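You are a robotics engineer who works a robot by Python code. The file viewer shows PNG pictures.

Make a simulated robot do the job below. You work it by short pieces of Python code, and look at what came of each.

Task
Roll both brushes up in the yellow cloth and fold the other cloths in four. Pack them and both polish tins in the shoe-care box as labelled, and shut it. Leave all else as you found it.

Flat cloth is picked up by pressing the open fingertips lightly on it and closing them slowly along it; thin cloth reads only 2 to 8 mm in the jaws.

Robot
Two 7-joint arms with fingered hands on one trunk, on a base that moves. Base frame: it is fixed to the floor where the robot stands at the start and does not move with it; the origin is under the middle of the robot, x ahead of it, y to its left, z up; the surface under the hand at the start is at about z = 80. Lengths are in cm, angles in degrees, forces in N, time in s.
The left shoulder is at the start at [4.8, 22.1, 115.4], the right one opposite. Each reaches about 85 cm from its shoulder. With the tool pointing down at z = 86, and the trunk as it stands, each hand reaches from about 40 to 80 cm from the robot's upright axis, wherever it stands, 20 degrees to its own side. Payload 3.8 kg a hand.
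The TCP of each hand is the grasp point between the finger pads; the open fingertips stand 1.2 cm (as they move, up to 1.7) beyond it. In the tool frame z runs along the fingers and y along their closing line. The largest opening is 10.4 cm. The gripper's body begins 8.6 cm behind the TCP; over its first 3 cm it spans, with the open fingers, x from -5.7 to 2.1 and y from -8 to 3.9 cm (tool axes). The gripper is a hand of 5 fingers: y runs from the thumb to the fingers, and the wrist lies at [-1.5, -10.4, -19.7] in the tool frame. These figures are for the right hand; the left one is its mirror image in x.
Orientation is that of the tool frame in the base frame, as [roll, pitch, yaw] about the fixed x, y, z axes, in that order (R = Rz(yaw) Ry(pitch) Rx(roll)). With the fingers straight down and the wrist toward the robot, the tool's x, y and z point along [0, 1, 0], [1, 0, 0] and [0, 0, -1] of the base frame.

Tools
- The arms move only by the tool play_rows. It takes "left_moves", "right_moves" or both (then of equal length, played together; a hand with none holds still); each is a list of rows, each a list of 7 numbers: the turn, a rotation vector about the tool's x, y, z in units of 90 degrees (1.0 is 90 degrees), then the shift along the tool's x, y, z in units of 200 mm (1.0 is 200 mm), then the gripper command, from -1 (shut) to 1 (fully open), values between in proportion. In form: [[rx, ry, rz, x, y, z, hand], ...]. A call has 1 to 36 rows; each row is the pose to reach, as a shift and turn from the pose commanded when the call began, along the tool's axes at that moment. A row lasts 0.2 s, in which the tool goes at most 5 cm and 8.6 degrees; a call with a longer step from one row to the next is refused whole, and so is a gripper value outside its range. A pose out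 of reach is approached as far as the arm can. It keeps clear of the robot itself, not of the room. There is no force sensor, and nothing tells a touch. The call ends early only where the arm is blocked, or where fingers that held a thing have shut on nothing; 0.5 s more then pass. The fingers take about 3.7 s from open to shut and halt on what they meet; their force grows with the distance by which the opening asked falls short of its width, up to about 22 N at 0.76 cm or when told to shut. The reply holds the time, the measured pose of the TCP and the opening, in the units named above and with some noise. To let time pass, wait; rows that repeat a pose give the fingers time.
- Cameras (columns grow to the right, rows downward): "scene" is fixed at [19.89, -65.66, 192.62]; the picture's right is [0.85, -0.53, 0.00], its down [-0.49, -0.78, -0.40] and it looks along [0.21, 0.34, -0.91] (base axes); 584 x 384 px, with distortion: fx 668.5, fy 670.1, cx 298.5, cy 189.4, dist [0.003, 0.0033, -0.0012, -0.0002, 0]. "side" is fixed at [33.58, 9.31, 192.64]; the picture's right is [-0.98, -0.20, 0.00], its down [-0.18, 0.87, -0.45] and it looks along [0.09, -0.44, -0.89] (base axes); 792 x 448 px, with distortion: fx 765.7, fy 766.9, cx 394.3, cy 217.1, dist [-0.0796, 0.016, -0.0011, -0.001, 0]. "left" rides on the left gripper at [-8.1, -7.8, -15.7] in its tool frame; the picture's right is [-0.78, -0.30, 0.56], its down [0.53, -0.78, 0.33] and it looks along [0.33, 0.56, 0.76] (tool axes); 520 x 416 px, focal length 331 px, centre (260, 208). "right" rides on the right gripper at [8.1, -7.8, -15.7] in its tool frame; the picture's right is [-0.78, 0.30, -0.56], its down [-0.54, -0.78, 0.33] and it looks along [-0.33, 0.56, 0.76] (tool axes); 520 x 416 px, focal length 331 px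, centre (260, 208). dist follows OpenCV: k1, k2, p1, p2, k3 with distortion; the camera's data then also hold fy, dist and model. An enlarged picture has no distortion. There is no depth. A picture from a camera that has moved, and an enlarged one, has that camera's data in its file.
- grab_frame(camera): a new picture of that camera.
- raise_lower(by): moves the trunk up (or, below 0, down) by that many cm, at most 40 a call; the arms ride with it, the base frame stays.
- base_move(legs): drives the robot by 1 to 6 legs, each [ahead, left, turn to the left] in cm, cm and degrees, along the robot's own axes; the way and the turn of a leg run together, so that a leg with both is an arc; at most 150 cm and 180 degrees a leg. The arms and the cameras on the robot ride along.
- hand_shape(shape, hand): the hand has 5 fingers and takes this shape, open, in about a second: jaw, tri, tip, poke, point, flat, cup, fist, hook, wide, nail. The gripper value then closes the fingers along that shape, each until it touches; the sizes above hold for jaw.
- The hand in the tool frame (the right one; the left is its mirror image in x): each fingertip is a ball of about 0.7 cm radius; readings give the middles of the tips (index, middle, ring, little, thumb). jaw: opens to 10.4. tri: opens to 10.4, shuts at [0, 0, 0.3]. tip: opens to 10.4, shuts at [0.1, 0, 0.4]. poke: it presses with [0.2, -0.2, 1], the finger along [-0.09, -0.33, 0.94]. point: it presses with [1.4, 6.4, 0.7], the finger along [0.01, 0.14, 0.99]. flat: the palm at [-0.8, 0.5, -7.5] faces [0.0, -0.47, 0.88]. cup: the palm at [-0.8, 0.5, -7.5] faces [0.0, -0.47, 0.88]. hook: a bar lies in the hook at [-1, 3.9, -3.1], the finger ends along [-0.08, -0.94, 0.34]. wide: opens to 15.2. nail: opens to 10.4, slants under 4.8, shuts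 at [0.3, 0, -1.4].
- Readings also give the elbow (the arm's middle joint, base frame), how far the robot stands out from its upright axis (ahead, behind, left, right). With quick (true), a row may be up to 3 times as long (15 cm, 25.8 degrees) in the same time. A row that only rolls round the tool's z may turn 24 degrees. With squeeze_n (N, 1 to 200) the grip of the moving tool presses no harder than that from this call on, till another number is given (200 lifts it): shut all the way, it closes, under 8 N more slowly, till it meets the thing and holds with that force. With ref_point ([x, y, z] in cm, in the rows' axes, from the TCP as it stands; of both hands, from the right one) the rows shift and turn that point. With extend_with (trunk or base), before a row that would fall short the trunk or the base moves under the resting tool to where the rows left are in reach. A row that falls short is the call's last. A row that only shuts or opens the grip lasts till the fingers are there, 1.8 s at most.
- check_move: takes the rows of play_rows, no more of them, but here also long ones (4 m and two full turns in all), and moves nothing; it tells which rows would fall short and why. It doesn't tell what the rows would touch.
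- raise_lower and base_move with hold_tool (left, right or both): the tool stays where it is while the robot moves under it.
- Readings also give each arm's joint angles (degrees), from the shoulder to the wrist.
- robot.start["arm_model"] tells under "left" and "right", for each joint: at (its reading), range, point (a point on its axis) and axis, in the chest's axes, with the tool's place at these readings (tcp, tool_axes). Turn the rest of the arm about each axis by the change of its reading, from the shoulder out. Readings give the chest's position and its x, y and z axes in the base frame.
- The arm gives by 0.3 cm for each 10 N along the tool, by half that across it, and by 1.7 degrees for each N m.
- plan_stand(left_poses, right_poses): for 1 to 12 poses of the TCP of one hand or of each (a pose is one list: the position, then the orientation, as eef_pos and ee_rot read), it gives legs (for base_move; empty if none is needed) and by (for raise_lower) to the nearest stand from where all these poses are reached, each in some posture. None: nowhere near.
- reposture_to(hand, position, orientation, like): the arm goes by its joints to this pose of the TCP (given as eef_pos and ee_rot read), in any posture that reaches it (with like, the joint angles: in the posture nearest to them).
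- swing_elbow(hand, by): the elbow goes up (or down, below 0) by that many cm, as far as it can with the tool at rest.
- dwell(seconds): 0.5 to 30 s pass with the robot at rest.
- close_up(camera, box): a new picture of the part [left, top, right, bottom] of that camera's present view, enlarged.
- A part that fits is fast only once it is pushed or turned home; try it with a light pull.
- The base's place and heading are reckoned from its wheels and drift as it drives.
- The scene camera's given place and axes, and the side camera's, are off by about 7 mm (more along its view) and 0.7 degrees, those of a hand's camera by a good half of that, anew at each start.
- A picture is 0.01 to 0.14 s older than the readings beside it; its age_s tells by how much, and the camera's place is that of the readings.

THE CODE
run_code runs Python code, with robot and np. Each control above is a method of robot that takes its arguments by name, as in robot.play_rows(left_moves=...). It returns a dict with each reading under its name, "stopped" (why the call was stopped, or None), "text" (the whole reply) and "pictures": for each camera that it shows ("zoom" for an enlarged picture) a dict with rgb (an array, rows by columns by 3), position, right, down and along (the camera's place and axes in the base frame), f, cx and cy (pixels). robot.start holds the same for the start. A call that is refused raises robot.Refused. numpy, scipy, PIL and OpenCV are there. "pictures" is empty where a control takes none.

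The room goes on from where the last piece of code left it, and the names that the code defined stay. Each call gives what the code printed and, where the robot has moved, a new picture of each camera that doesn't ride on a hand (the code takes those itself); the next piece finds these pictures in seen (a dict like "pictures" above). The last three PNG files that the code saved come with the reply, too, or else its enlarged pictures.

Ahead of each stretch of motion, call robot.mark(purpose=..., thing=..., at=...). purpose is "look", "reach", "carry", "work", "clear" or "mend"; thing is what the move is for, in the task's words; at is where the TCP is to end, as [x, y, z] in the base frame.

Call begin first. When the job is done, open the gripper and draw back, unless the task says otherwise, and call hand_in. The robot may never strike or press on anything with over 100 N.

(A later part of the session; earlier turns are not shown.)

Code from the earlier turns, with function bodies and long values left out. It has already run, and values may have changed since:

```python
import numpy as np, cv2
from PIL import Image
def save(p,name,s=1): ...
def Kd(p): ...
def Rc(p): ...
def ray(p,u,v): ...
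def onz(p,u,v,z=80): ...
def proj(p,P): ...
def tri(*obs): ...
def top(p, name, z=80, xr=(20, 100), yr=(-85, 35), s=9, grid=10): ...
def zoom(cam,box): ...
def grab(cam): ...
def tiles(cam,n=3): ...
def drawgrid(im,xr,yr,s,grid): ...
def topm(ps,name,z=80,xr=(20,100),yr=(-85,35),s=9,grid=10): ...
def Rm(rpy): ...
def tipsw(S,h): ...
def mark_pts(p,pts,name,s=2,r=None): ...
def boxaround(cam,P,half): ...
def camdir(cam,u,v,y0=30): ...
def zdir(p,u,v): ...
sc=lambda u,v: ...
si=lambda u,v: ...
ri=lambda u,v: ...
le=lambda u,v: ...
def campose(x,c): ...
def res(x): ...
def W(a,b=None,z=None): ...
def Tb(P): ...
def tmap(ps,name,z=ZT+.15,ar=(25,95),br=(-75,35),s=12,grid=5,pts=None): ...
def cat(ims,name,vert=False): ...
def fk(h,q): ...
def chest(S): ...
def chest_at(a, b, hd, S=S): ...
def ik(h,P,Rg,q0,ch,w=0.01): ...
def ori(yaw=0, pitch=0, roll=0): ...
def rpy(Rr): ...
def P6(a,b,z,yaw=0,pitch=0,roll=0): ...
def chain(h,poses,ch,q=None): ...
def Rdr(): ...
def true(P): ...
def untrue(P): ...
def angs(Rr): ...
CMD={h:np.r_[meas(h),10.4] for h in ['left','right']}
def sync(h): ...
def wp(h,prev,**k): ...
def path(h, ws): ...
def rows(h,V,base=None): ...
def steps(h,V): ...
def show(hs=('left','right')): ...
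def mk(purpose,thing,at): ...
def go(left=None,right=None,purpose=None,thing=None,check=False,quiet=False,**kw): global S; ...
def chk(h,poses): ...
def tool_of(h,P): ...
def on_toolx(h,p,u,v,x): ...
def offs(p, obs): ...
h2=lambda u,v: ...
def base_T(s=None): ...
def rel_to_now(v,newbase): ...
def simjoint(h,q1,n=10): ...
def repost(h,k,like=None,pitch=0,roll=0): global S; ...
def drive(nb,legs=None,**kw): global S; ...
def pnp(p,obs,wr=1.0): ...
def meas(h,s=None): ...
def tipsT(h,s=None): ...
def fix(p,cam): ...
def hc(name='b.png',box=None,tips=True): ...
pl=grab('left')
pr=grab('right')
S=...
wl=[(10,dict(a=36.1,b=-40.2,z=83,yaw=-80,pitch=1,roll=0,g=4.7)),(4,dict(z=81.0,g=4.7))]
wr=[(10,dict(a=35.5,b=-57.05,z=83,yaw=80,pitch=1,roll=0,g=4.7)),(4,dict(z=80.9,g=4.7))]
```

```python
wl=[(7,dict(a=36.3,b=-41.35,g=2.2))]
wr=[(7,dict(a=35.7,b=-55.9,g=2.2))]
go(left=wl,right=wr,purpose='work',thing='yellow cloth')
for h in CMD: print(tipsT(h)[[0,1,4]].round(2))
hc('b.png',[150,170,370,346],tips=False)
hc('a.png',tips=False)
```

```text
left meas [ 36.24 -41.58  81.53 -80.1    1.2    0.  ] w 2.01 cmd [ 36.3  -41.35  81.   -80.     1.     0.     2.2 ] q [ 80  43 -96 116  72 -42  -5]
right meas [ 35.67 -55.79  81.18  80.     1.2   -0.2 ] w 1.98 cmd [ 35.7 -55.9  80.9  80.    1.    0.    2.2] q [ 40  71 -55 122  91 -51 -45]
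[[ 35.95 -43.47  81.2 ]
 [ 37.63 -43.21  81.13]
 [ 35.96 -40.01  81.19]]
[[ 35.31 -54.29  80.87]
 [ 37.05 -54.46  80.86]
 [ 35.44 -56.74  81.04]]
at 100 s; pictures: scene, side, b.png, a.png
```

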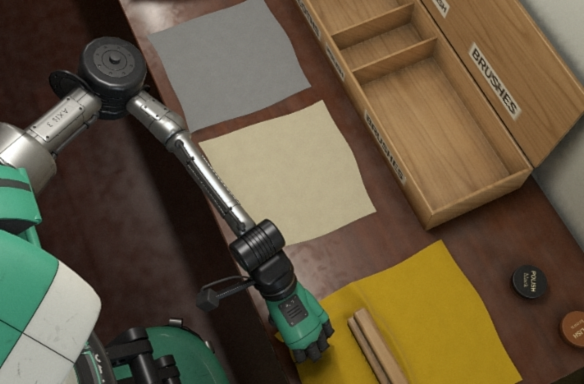

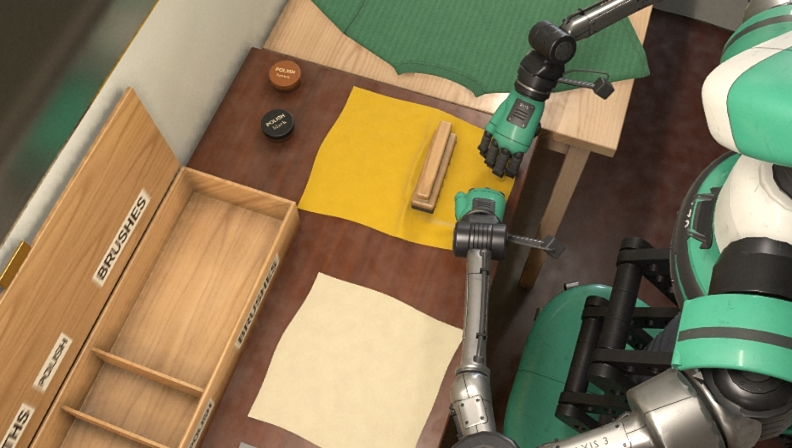

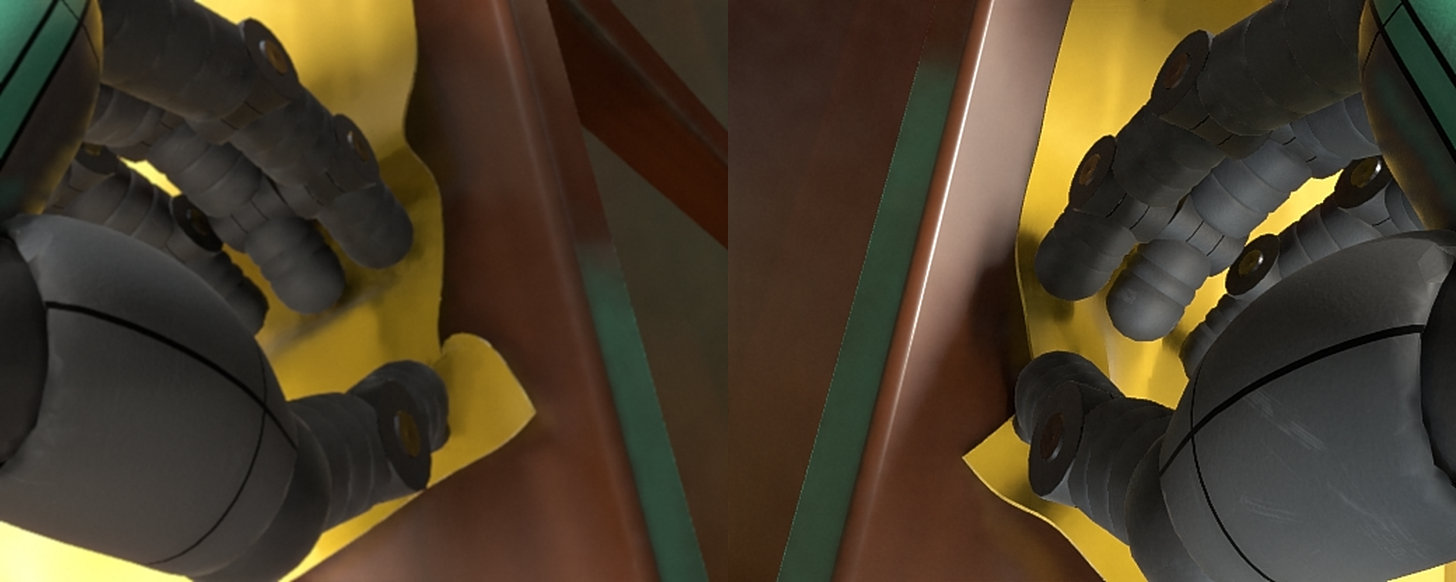

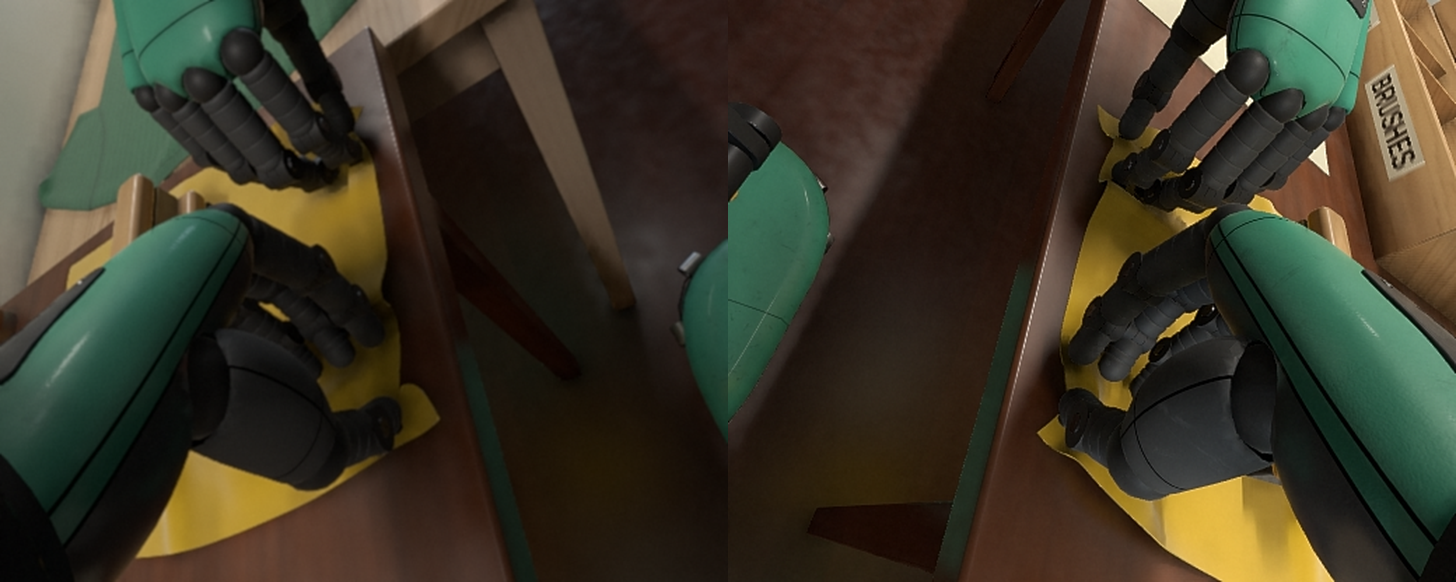

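```python
cat([Image.fromarray(zoom('left',[215,225,325,313])['rgb']).resize((780,624)),Image.fromarray(zoom('right',[205,235,315,323])['rgb']).resize((780,624))],'a.png')
def bright(p,g=0.6): 
    return Image.fromarray((255*(p['rgb']/255.)**g).astype(np.uint8))
cat([bright(zoom('right',[250,60,350,140])).resize((780,624)),bright(zoom('left',[190,60,290,140])).resize((780,624))],'b.png')
save(zoom('side',[440,120,560,260]),'c.png')
```

```text
at 100 s; pictures: a.png, b.png, c.png
```

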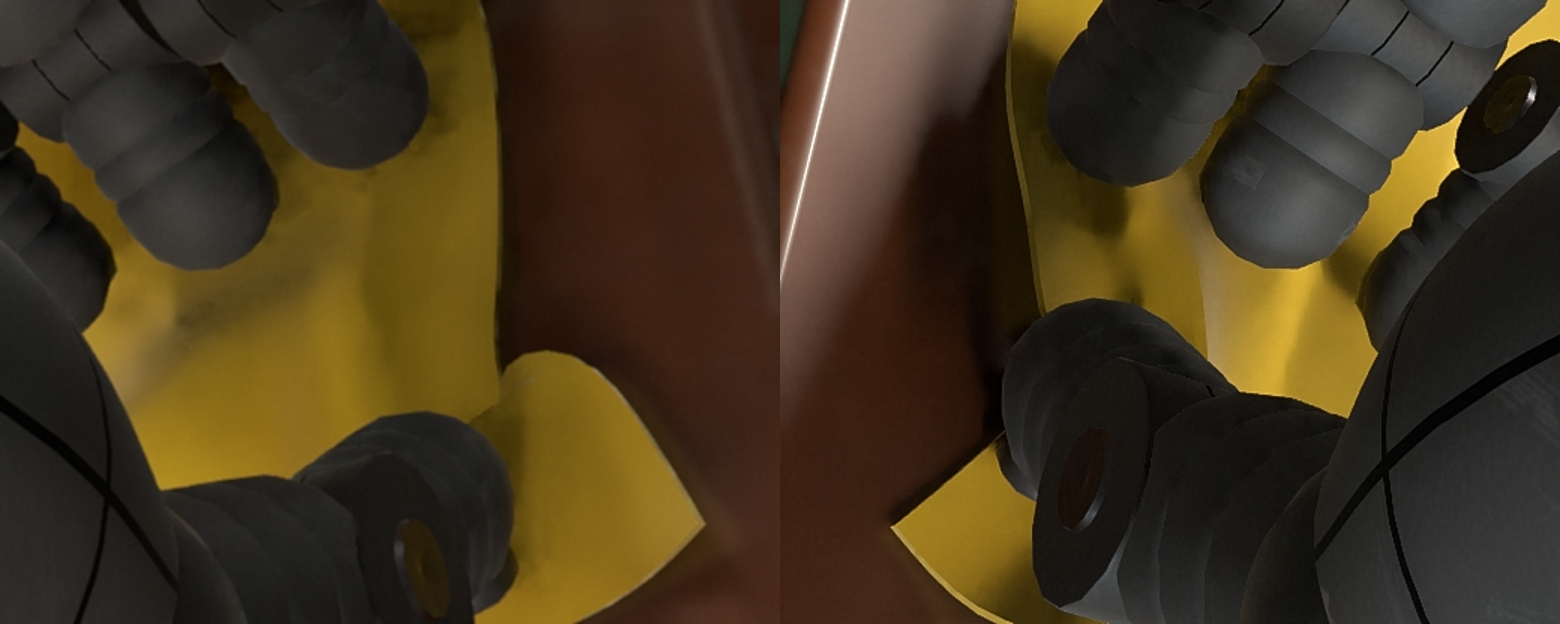

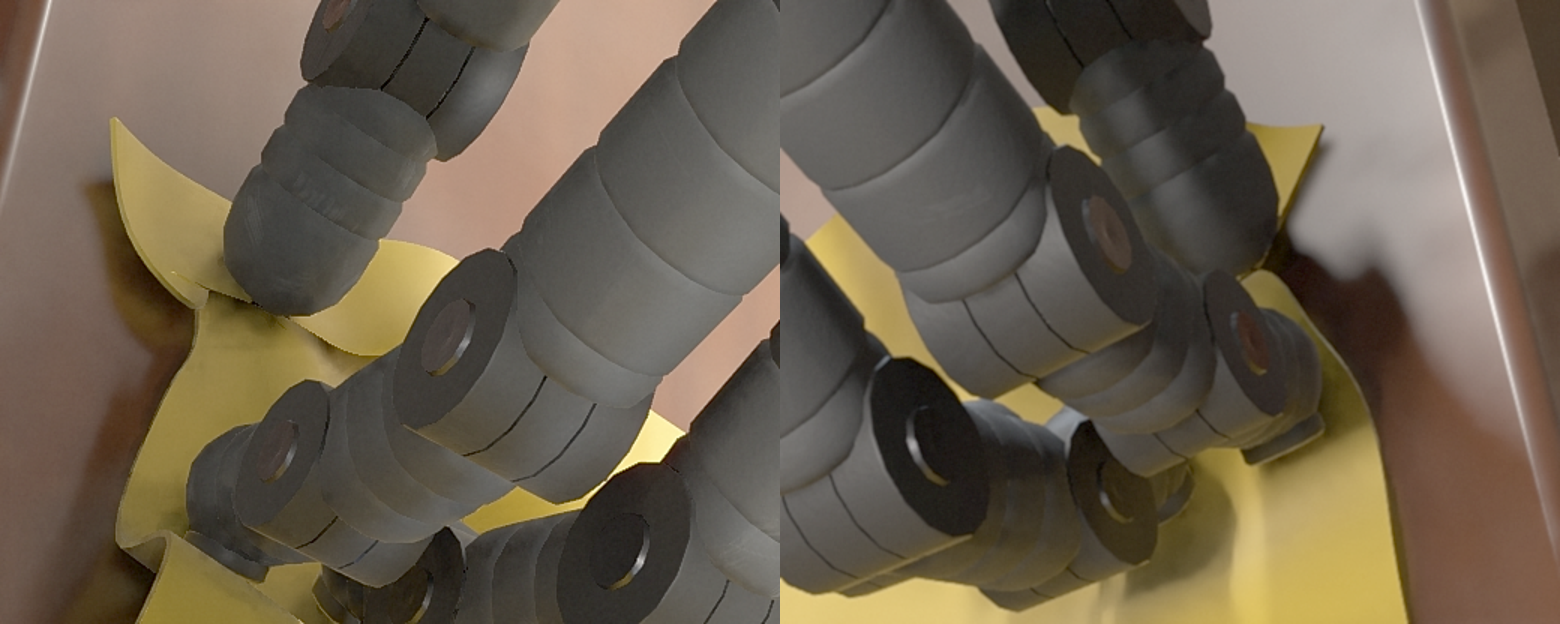

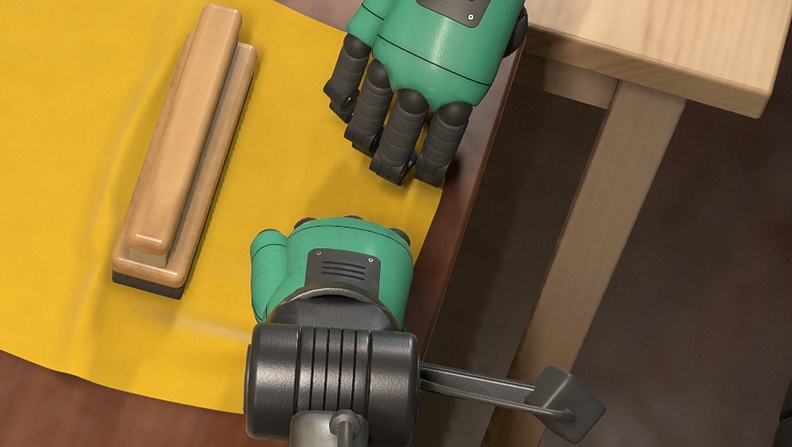

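```python
def tcp_for(P,off,yaw,pitch,roll=0):
    # TCP (table axes) that puts the tool point off at P
    return np.array(P,float)-Tb(ori(yaw,pitch,roll)@np.array(off,float))
def K(P,off,yaw,pitch,g,roll=0):
    t=tcp_for(P,off,yaw,pitch,roll); return dict(a=t[0],b=t[1],z=t[2],yaw=yaw,pitch=pitch,roll=roll,g=g)
thumb=lambda w:(0,-(w/2+0.78),0.3)
fing=lambda w:(0,(w/2+0.72),0.42)
ch=chest(S)
for psi in (25,35):
  for h,sg,b in (('left',-1,-39.0),('right',1,-59.5)):
    ks=[dict(a=35,b=b,z=86,yaw=sg*60,pitch=20,roll=0,g=8),K((32,b,74.8),thumb(8),sg*psi,40,8),K((28,b,74.8),thumb(8),sg*psi,40,8),K((32,b,80.6),thumb(0),sg*psi,40,0),dict(a=40,b=b,z=89,yaw=sg*psi,pitch=15),dict(a=48,b=b,z=86,yaw=sg*psi,pitch=-15)]
    chain(h,[tuple(round(float(k[n]),1) for n in ['a','b','z','yaw','pitch']) for k in ks],ch)
    r=chk(h,ks)
```

```text
l (35.0, -39.0, 86.0, -60.0, 20.0) [ 57.  62. -80. 136.  35. -31.  28.] 0.06 [ 17.   7. 105.]
l (35.1, -40.5, 78.1, -25.0, 40.0) [ 28.  46. -86. 125. -56. -57.  92.] 0.08 [12.  1. 94.]
l (31.1, -40.5, 78.1, -25.0, 40.0) [ 24.  47. -89. 128. -62. -61.  93.] 0.0 [11.  2. 94.]
l (32.4, -39.2, 81.3, -25.0, 40.0) [ 27.  51. -87. 134. -57. -61.  90.] 0.01 [11.  3. 96.]
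l (40.0, -39.0, 89.0, -25.0, 15.0) [ 53.  45. -70. 137.  14. -74.  61.] 0.05 [ 21.   1. 100.]
l (48.0, -39.0, 86.0, -25.0, -15.0) [ 64.  25. -63.  99.  47. -87.  38.] 0.03 [ 28.  -8. 101.]
every row is in reach
left fingertips at the last pose, as now bent (base frame): [[44.3, -46.5, 85.0], [45.2, -45.1, 85.0], [46.1, -43.7, 85.4], [47.4, -42.7, 86.5], [41.6, -44.1, 86.1]]
r (35.0, -59.5, 86.0, 60.0, 20.0) [ 44.  95. -67. 131. 133. -19. -71.] 0.1 [  4. -91. 116.]
r (35.1, -58.0, 78.1, 25.0, 40.0) [ 24.  80. -80. 128. 101.  44. -50.] 0.04 [  5. -90. 108.]
r (31.1, -58.0, 78.1, 25.0, 40.0) [ 20.  83. -83. 131.  96.  49. -49.] 0.0 [  5. -90. 109.]
r (32.4, -59.3, 81.3, 25.0, 40.0) [ 22.  89. -81. 136.  99.  46. -47.] 0.0 [  4. -91. 112.]
r (40.0, -59.5, 89.0, 25.0, 15.0) [-21. 139.  -5. 142. 156.  31. -38.] 0.08 [ 16. -81. 133.]
r (48.0, -59.5, 86.0, 25.0, -15.0) [-42. 146.  24. 107. 105. -26.  27.] 0.12 [ 24. -77. 129.]
every row is in reach
right fingertips at the last pose, as now bent (base frame): [[40.8, -64.7, 85.0], [41.4, -66.2, 84.9], [41.7, -67.8, 85.3], [42.6, -69.2, 86.4], [38.7, -66.0, 85.8]]
l (35.0, -39.0, 86.0, -60.0, 20.0) [ 57.  62. -80. 136.  35. -31.  28.] 0.06 [ 17.   7. 105.]
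l (34.8, -41.0, 78.1, -35.0, 40.0) [ 25.  50. -79. 125. -57. -42.  92.] 0.1 [11.  3. 95.]
l (30.8, -41.0, 78.1, -35.0, 40.0) [ 20.  51. -82. 128. -63. -46.  93.] 0.0 [ 9.  3. 95.]
l (32.3, -39.2, 81.3, -35.0, 40.0) [ 23.  57. -80. 134. -57. -45.  90.] 0.01 [10.  5. 98.]
l (40.0, -39.0, 89.0, -35.0, 15.0) [ 57.  50. -72. 136.  22. -62.  53.] 0.06 [ 21.   3. 102.]
l (48.0, -39.0, 86.0, -35.0, -15.0) [ 69.  28. -68.  99.  55. -81.  29.] 0.03 [ 28.  -7. 103.]
every row is in reach
left fingertips at the last pose, as now bent (base frame): [[44.0, -46.7, 85.0], [45.2, -45.4, 85.0], [46.3, -44.2, 85.4], [47.8, -43.5, 86.5], [41.8, -43.9, 86.1]]
r (35.0, -59.5, 86.0, 60.0, 20.0) [ 44.  95. -67. 131. 133. -19. -71.] 0.1 [  4. -91. 116.]
r (34.8, -57.5, 78.1, 35.0, 40.0) [ 28.  83. -82. 125.  87.  35. -36.] 0.07 [  6. -90. 109.]
r (30.8, -57.5, 78.1, 35.0, 40.0) [ 24.  86. -85. 129.  83.  40. -37.] 0.0 [  5. -91. 110.]
r (32.3, -59.3, 81.3, 35.0, 40.0) [ 27.  92. -82. 132.  83.  38. -32.] 0.01 [  4. -91. 114.]
r (40.0, -59.5, 89.0, 35.0, 15.0) [ 48.  91. -62. 137.  50. -26.  30.] 0.1 [  5. -91. 115.]
r (48.0, -59.5, 86.0, 35.0, -15.0) [ 68.  56. -67. 106.  70. -70.  11.] 0.04 [ 20. -85. 107.]
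every row is in reach
right fingertips at the last pose, as now bent (base frame): [[40.6, -64.5, 85.0], [41.5, -66.0, 84.9], [42.0, -67.5, 85.3], [43.2, -68.7, 86.4], [38.8, -66.1, 85.8]]
at 100 s; pictures: scene, side
```

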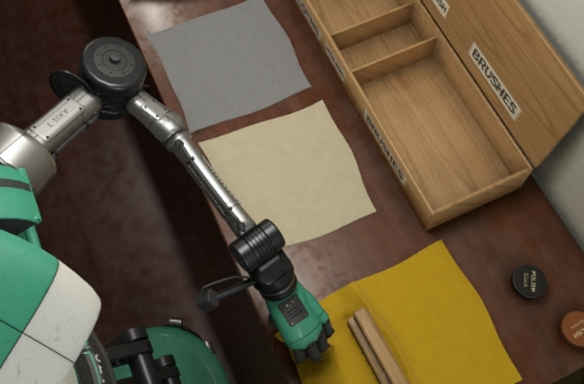

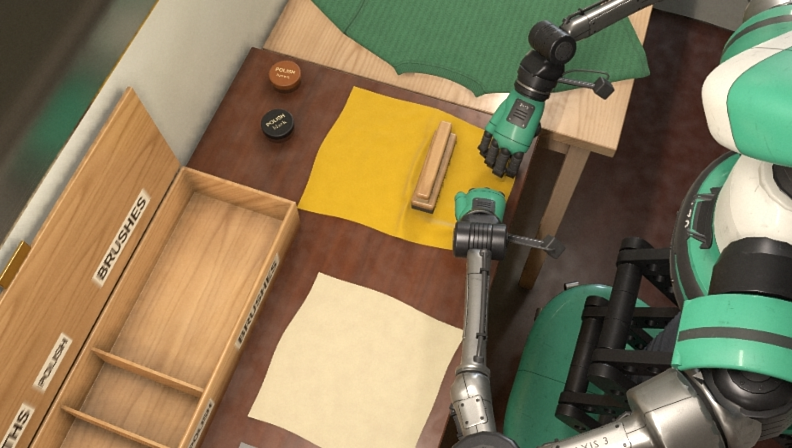

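```python
wl=[(6,dict(a=36.1,b=-40.25,g=4.7,z=81.15,pitch=2)),(3,dict(z=83.5,g=5.5))]
wr=[(6,dict(a=35.45,b=-57.6,g=4.9,z=80.95,pitch=3)),(3,dict(z=83.5,g=5.6))]
go(left=wl,right=wr,purpose='mend',thing='yellow cloth')
pl=grab('left'); pr=grab('right')
cat([tmap(pl,None,ar=(30,50),br=(-68,-32),s=20),tmap(pr,None,ar=(30,50),br=(-68,-32),s=20)],'a.png')
hc('b.png',tips=False)
```

```text
left meas [ 36.12 -40.3   83.52 -80.2    2.1    0.1 ] w 5.52 cmd [ 36.1  -40.25  83.5  -80.     2.     0.     5.5 ] q [ 82  46 -96 120  76 -42  -6]
right meas [ 35.41 -57.65  83.53  80.11   3.    -0.1 ] w 5.94 cmd [ 35.45 -57.6   83.5   80.     3.     0.     5.6 ] q [ 39  77 -52 123 100 -51 -50]
at 103 s; pictures: scene, side, a.png, b.png
```

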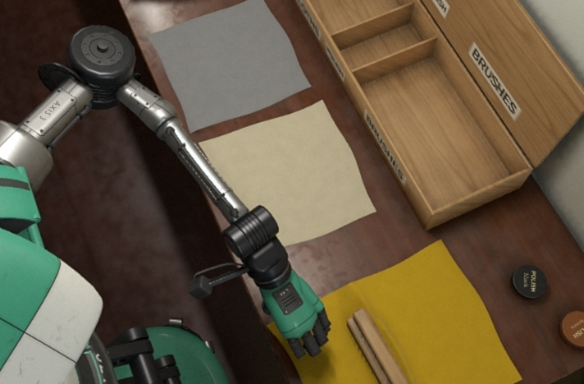

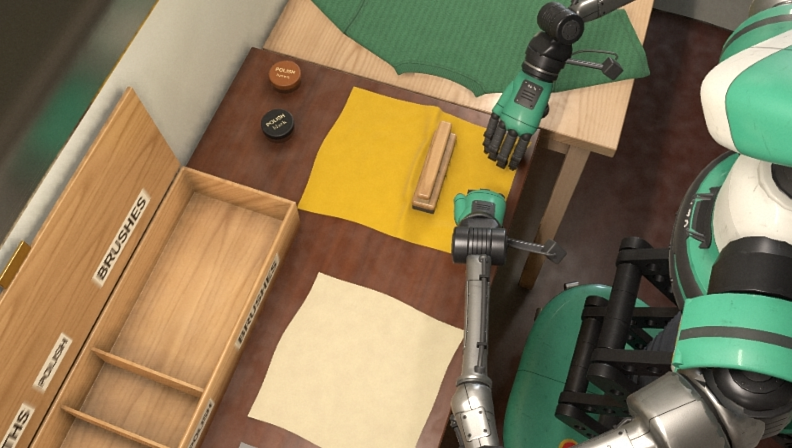

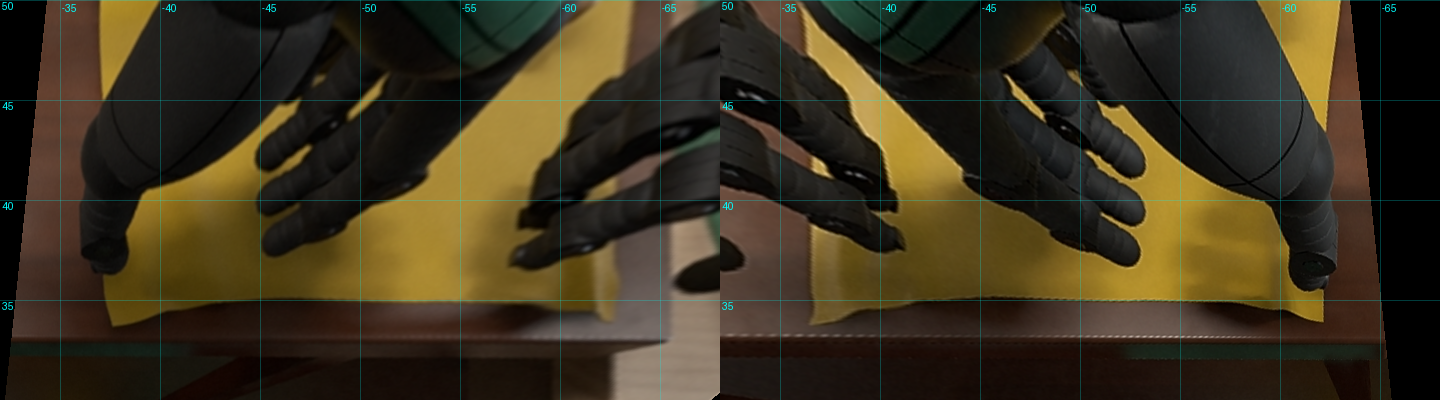

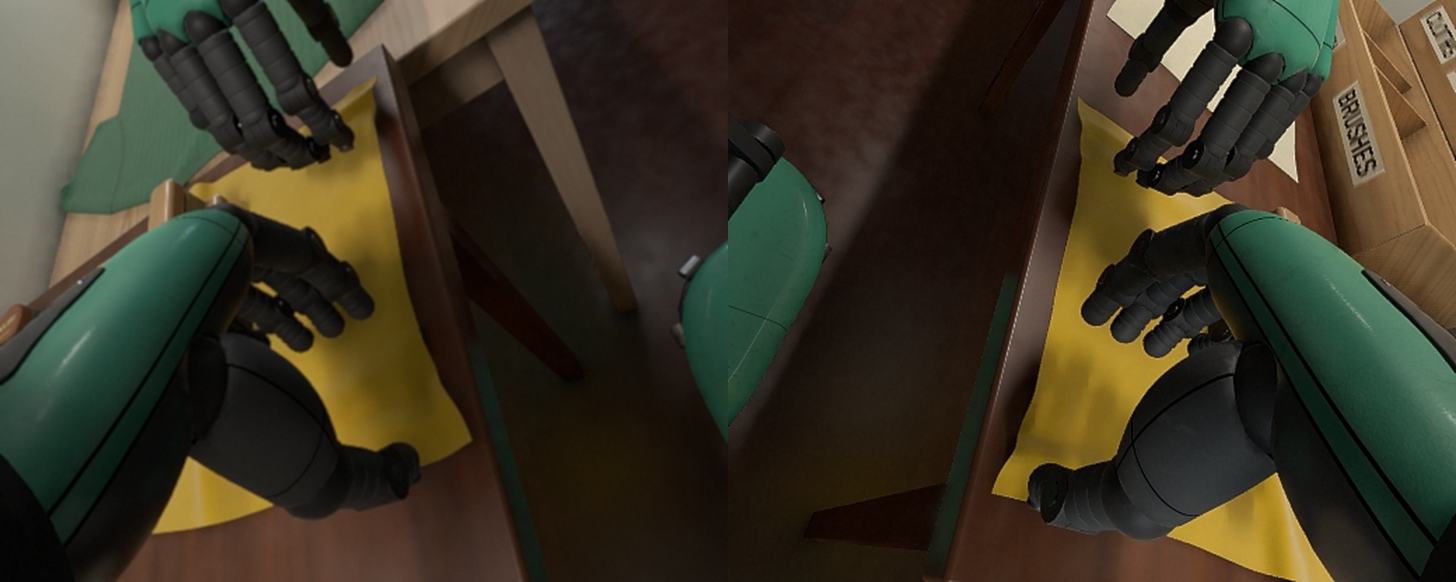

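```python
ws={}
for h,sg,b,zc in (('left',-1,-42.3,80.68),('right',1,-57.2,80.48)):
    k1=K((37.5,b,85),fing(9),sg*42,33,8.8); k2=K((38.4,b,82.3),fing(9),sg*35,40,9); k3=K((38.4,b,zc),fing(9),sg*35,40,9); k4=K((34.25,b,zc),fing(9),sg*35,40,9)
    ws[h]=[(9,k1),(4,k2),(3,k3)]
    V=path(h,ws[h])
    print(h,[tuple((v[:3]+Tb(ori(*v[3:6])@np.array(thumb(v[6])))).round(1)[[0,2]]) for v in V])
    ws[h+'2']=[(7,k4)]
go(left=ws['left'],right=ws['right'],check=True)
```

```text
left [(np.float64(35.1), np.float64(82.9)), (np.float64(34.6), np.float64(82.6)), (np.float64(34.0), np.float64(82.2)), (np.float64(33.3), np.float64(81.8)), (np.float64(32.6), np.float64(81.3)), (np.float64(32.0), np.float64(80.8)), (np.float64(31.5), np.float64(80.3)), (np.float64(31.1), np.float64(79.9)), (np.float64(31.0), np.float64(79.4)), (np.float64(31.1), np.float64(78.7)), (np.float64(31.3), np.float64(77.7)), (np.float64(31.6), np.float64(76.5)), (np.float64(31.7), np.float64(75.6)), (np.float64(31.7), np.float64(75.0)), (np.float64(31.7), np.float64(74.4)), (np.float64(31.7), np.float64(74.0))]
right [(np.float64(34.5), np.float64(82.8)), (np.float64(34.1), np.float64(82.5)), (np.float64(33.5), np.float64(82.2)), (np.float64(32.9), np.float64(81.8)), (np.float64(32.4), np.float64(81.3)), (np.float64(31.8), np.float64(80.8)), (np.float64(31.4), np.float64(80.3)), (np.float64(31.1), np.float64(79.9)), (np.float64(31.0), np.float64(79.4)), (np.float64(31.1), np.float64(78.7)), (np.float64(31.3), np.float64(77.7)), (np.float64(31.6), np.float64(76.5)), (np.float64(31.7), np.float64(75.6)), (np.float64(31.7), np.float64(74.9)), (np.float64(31.7), np.float64(74.2)), (np.float64(31.7), np.float64(73.8))]
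16 {'left': (np.float64(1.07), np.float64(6.56)), 'right': (np.float64(1.07), np.float64(6.47))} right hand would fall short: row 9, 10, 11, 12, 13, 14, 15, 16 (row 9: joint 3, 5 at its end (1 is at the shoulder); short by 0.5 cm and 6.0 degrees; another posture of the arm reaches the last pose; with extend_with the robot looks for a place from which the rows are in reach)
left fingertips at the last pose, as now bent (base frame): [[31.8, -46.7, 79.4], [33.0, -45.5, 79.5], [34.0, -44.1, 79.7], [34.5, -42.5, 80.8], [28.2, -42.6, 75.0]]
right fingertips at the last pose, as now bent (base frame): [[29.0, -62.3, 78.9], [29.9, -63.7, 79.0], [30.4, -65.3, 79.3], [30.7, -66.9, 80.4], [24.2, -65.4, 74.2]]
at 103 s; pictures: scene, side
```

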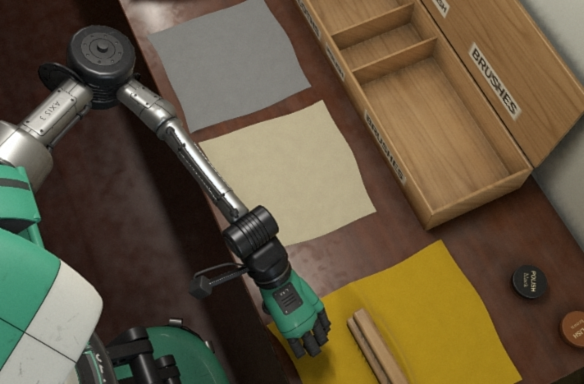

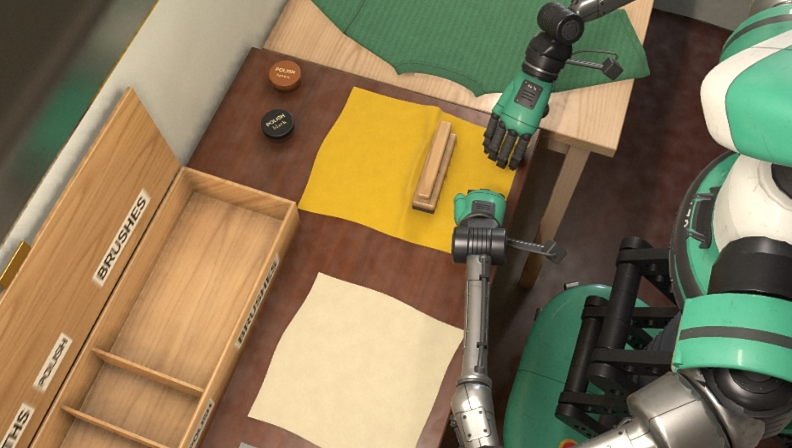

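```python
PSI=32
ws={}
for h,sg,b,zc in (('left',-1,-42.3,80.68),('right',1,-57.2,80.48)):
    k0=K((37.8,b,85),fing(8),sg*40,12,8)
    k1=K((37.6,b,84.8),fing(9),sg*30,30,9); k2=K((38.4,b,82.3),fing(9),sg*PSI,40,9); k3=K((38.4,b,zc),fing(9),sg*PSI,40,9); k4=K((34.25,b,zc),fing(9),sg*PSI,40,9)
    ws[h]=[(7,k0),(4,k1),(3,k2),(3,k3)]
    V=path(h,ws[h])
    print(h,[[float(x) for x in (v[:3]+Tb(ori(*v[3:6])@np.array(thumb(v[6])))).round(1)[[0,2]]] for v in V])
    ws[h+'2']=[(6,k4)]
    ws[h+'3']=[(2,k3),(3,K((32,b-sg*2,80.6),thumb(0),sg*PSI,40,0)),(3,dict(a=36,z=88,pitch=20)),(3,dict(a=42,z=89,pitch=0)),(2,dict(a=47,z=86,pitch=-15))]
go(left=ws['left']+ws['left2']+ws['left3'],right=ws['right']+ws['right2']+ws['right3'],check=True)
```

```text
left [[35.1, 83.1], [34.4, 83.2], [33.6, 83.3], [32.8, 83.3], [32.0, 83.4], [31.2, 83.3], [30.7, 83.1], [30.2, 82.7], [29.8, 81.8], [29.6, 80.7], [29.7, 79.7], [30.2, 78.3], [31.1, 76.8], [31.5, 75.6], [31.5, 74.9], [31.5, 74.3], [31.5, 74.0]]
right [[34.5, 83.1], [33.9, 83.1], [33.3, 83.2], [32.5, 83.3], [31.8, 83.3], [31.2, 83.3], [30.7, 83.1], [30.2, 82.7], [29.8, 81.8], [29.6, 80.7], [29.7, 79.7], [30.2, 78.4], [31.1, 76.8], [31.5, 75.6], [31.5, 74.9], [31.5, 74.2], [31.5, 73.8]]
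36 {'left': (np.float64(3.27), np.float64(8.91)), 'right': (np.float64(3.27), np.float64(8.91))} right hand would fall short: row 31, 32 (row 31: joint 4 at its end (1 is at the shoulder); short by 2.3 cm and 8.0 degrees; another posture of the arm reaches the last pose; with extend_with the robot looks for a place from which the rows are in reach)
left fingertips at the last pose, as now bent (base frame): [[44.1, -48.9, 84.6], [45.2, -47.7, 84.6], [46.3, -46.4, 84.9], [47.7, -45.6, 86.1], [39.2, -44.2, 86.5]]
right fingertips at the last pose, as now bent (base frame): [[41.5, -63.1, 84.4], [42.3, -64.6, 84.3], [43.0, -66.0, 84.7], [44.3, -67.2, 85.8], [35.2, -66.5, 86.4]]
at 103 s; pictures: scene, side
```

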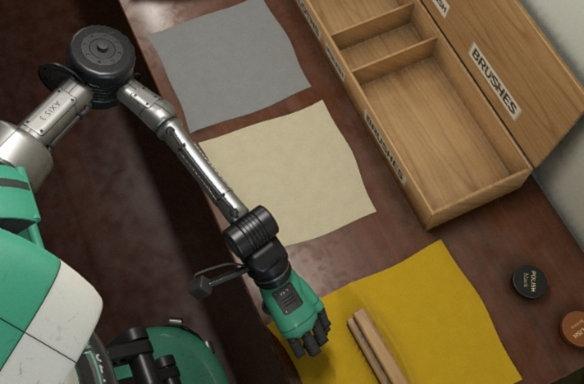

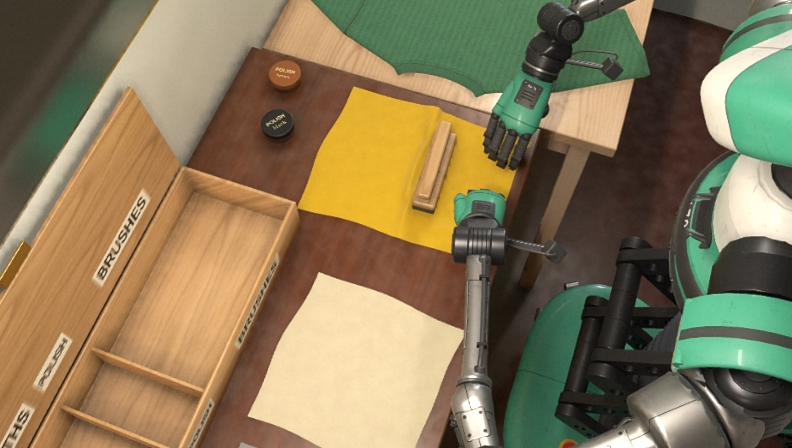

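```python
print(steps('left',path('left',ws['left'])),steps('right',path('right',ws['right'])))
go(left=ws['left'],right=ws['right'],purpose='reach',thing='yellow cloth')
for h in CMD: print(tipsT(h)[[0,1,2,4]].round(2))
hc('b.png',tips=False)
```

```text
(np.float64(1.41), np.float64(7.15)) (np.float64(1.4), np.float64(7.12))
left meas [ 34.7  -40.08  77.73 -31.98  40.2    0.13] w 8.97 cmd [ 34.78 -40.04  77.65 -32.    40.     0.     9.  ] q [ 39  50 -95 124 -57 -53 100]
right meas [ 34.74 -59.48  77.63  32.09  40.4   -0.13] w 9.06 cmd [ 34.78 -59.46  77.45  32.    40.     0.     9.  ] q [  66   83 -124  123  -93  -44  147]
[[ 37.97 -42.86  80.8 ]
 [ 38.94 -41.35  80.87]
 [ 39.59 -39.81  81.02]
 [ 31.37 -38.01  74.11]]
[[ 38.14 -56.62  80.79]
 [ 38.95 -58.14  80.81]
 [ 39.63 -59.7   81.04]
 [ 31.49 -61.54  74.01]]
at 107 s; pictures: scene, side, b.png
```

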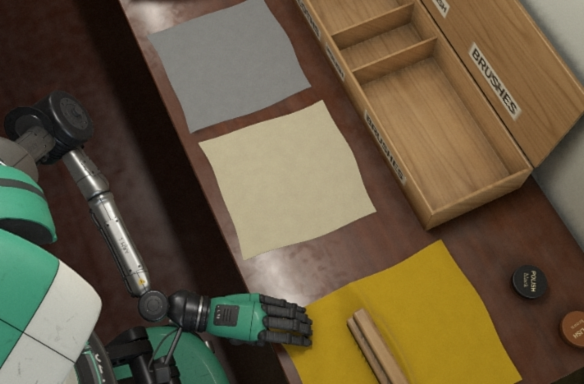

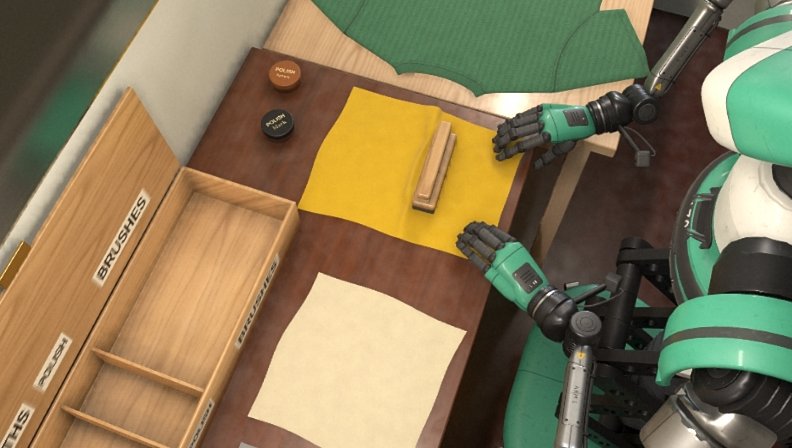

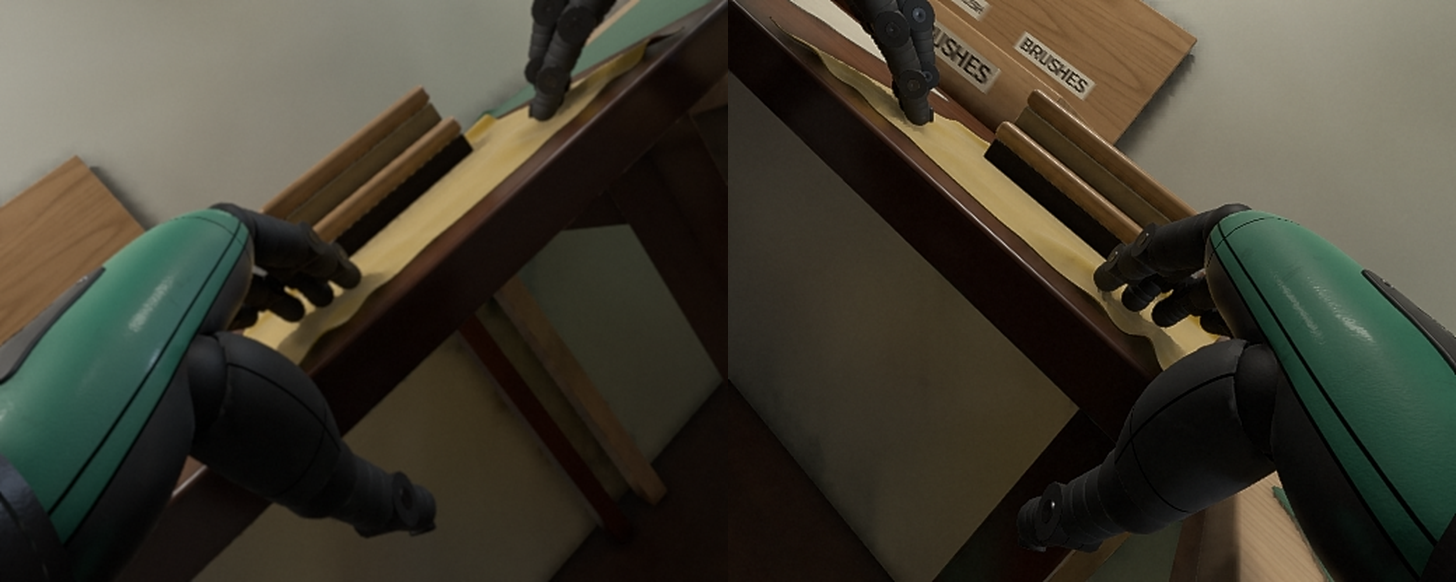

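```python
go(left=[(1,dict(dz=-0.1)),(6,dict(da=-4.1))],right=[(1,dict(dz=0)),(6,dict(da=-4.1))],purpose='work',thing='yellow cloth')
for h in CMD: print(tipsT(h)[[0,1,2,4]].round(2))
hc('b.png',tips=False)
tmap(zoom('side',[290,60,580,300]),'c.png',ar=(25,70),br=(-70,-30),s=16)
```

```text
left meas [ 30.61 -40.06  77.69 -31.98  40.3    0.13] w 8.97 cmd [ 30.68 -40.04  77.55 -32.    40.     0.     9.  ] q [ 34  50 -97 127 -62 -56  99]
right meas [ 30.83 -59.42  77.72  32.17  40.7   -0.26] w 9.09 cmd [ 30.68 -59.46  77.45  32.    40.     0.     9.  ] q [  62   86 -126  127  -97  -47  145]
[[ 33.88 -42.84  80.77]
 [ 34.75 -41.37  80.71]
 [ 35.51 -39.79  80.99]
 [ 27.29 -37.99  74.07]]
[[ 34.14 -56.67  80.88]
 [ 35.09 -58.09  80.81]
 [ 35.7  -59.64  81.15]
 [ 27.6  -61.48  74.08]]
at 109 s; pictures: scene, side, b.png, c.png
```

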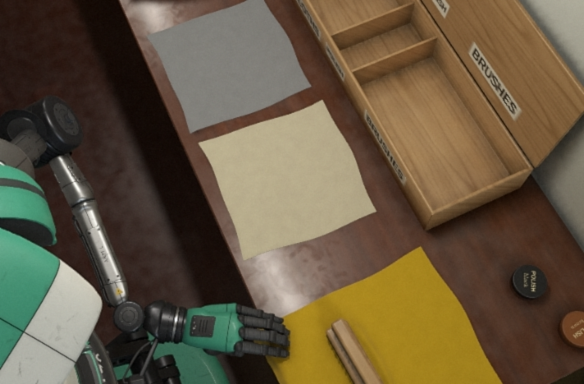

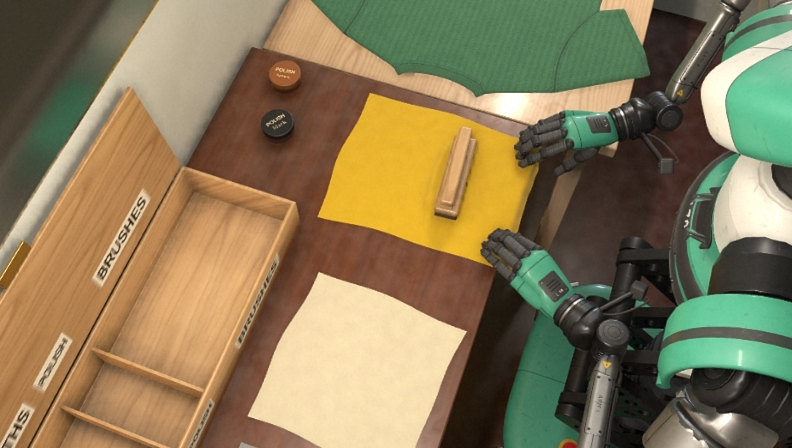

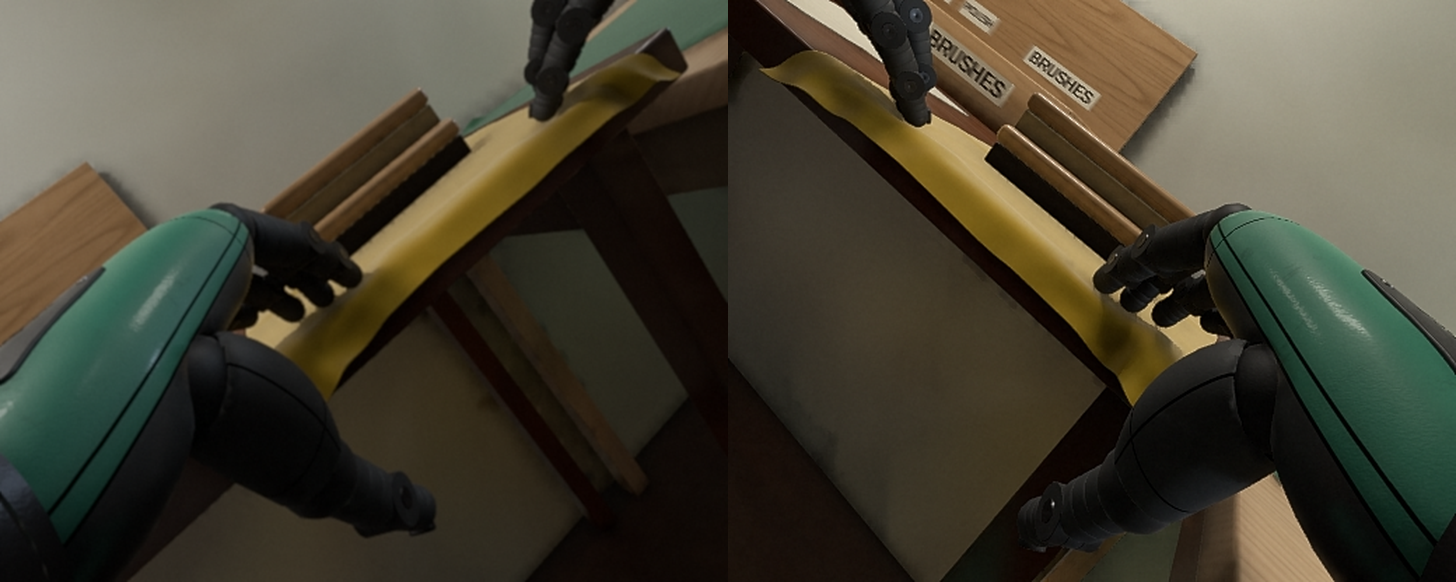

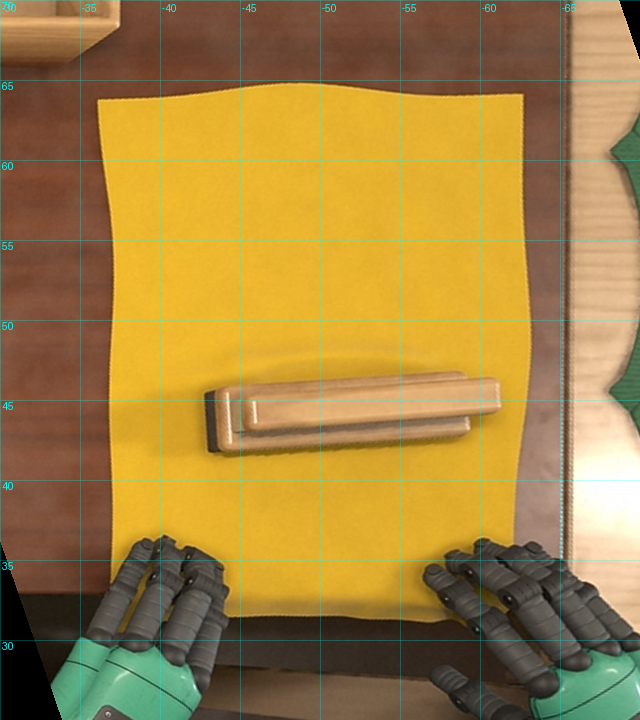

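```python
ws={}
for h,sg,b,dz in (('left',-1,-39.0,0.1),('right',1,-59.6,0.0)):
    k1=K((28.3,b-sg*0.5,74.9+dz),thumb(8.9),sg*PSI,40,8.9)
    k2=K((31.9,b,75.4+dz),thumb(8.3),sg*PSI,40,8.3)
    k3=K((32.2,b,76.6+dz),thumb(6.6),sg*PSI,40,6.6)
    k4=K((32.2,b,79.4+dz),thumb(2.2),sg*PSI,40,2.2)
    k5=K((32.2,b,80.7+dz),thumb(0.3),sg*PSI,40,0.0)
    ws[h]=[(2,k1),(4,k2),(3,k3),(8,k4),(5,k5),(1,dict(g=0))]
go(left=ws['left'],right=ws['right'],check=True)
go(left=ws['left'],right=ws['right'],purpose='reach',thing='yellow cloth',squeeze_n=15)
for h in CMD: print(tipsT(h)[[0,1,2,4]].round(2))
hc('a.png',tips=False); hc('b.png',[170,200,350,344],tips=False)
cat([bright(zoom('right',[90,20,230,132])).resize((780,624)),bright(zoom('left',[300,20,440,132])).resize((780,624))],'c.png')
```

```text
23 {'left': (np.float64(1.14), np.float64(0.0)), 'right': (np.float64(1.14), np.float64(0.0))} every row is in reach
left fingertips at the last pose, as now bent (base frame): [[30.8, -46.6, 84.6], [31.9, -45.3, 84.6], [32.8, -43.8, 84.8], [32.9, -42.0, 86.1], [24.9, -41.0, 77.9]]
right fingertips at the last pose, as now bent (base frame): [[28.2, -61.2, 84.2], [28.9, -62.7, 84.2], [29.4, -64.3, 84.5], [29.0, -66.2, 85.7], [21.1, -65.1, 77.5]]
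left meas [ 32.52 -39.31  81.67 -31.98  40.     0.13] w 0.0 cmd [ 32.64 -39.28  81.63 -32.    40.     0.     0.  ] q [ 39  54 -95 134 -54 -56  94]
right meas [ 32.55 -59.27  81.57  32.1   40.     0.  ] w 0.0 cmd [ 32.64 -59.32  81.53  32.    40.     0.     0.  ] q [  64   93 -121  133  -94  -39  145]
[[ 32.37 -40.06  81.36]
 [ 33.26 -38.45  81.27]
 [ 34.09 -36.96  81.62]
 [ 32.   -38.96  80.67]]
[[ 32.51 -58.44  81.39]
 [ 33.53 -59.86  81.4 ]
 [ 33.92 -61.56  81.39]
 [ 32.18 -59.62  80.78]]
at 114 s; pictures: scene, side, a.png, b.png, c.png
```

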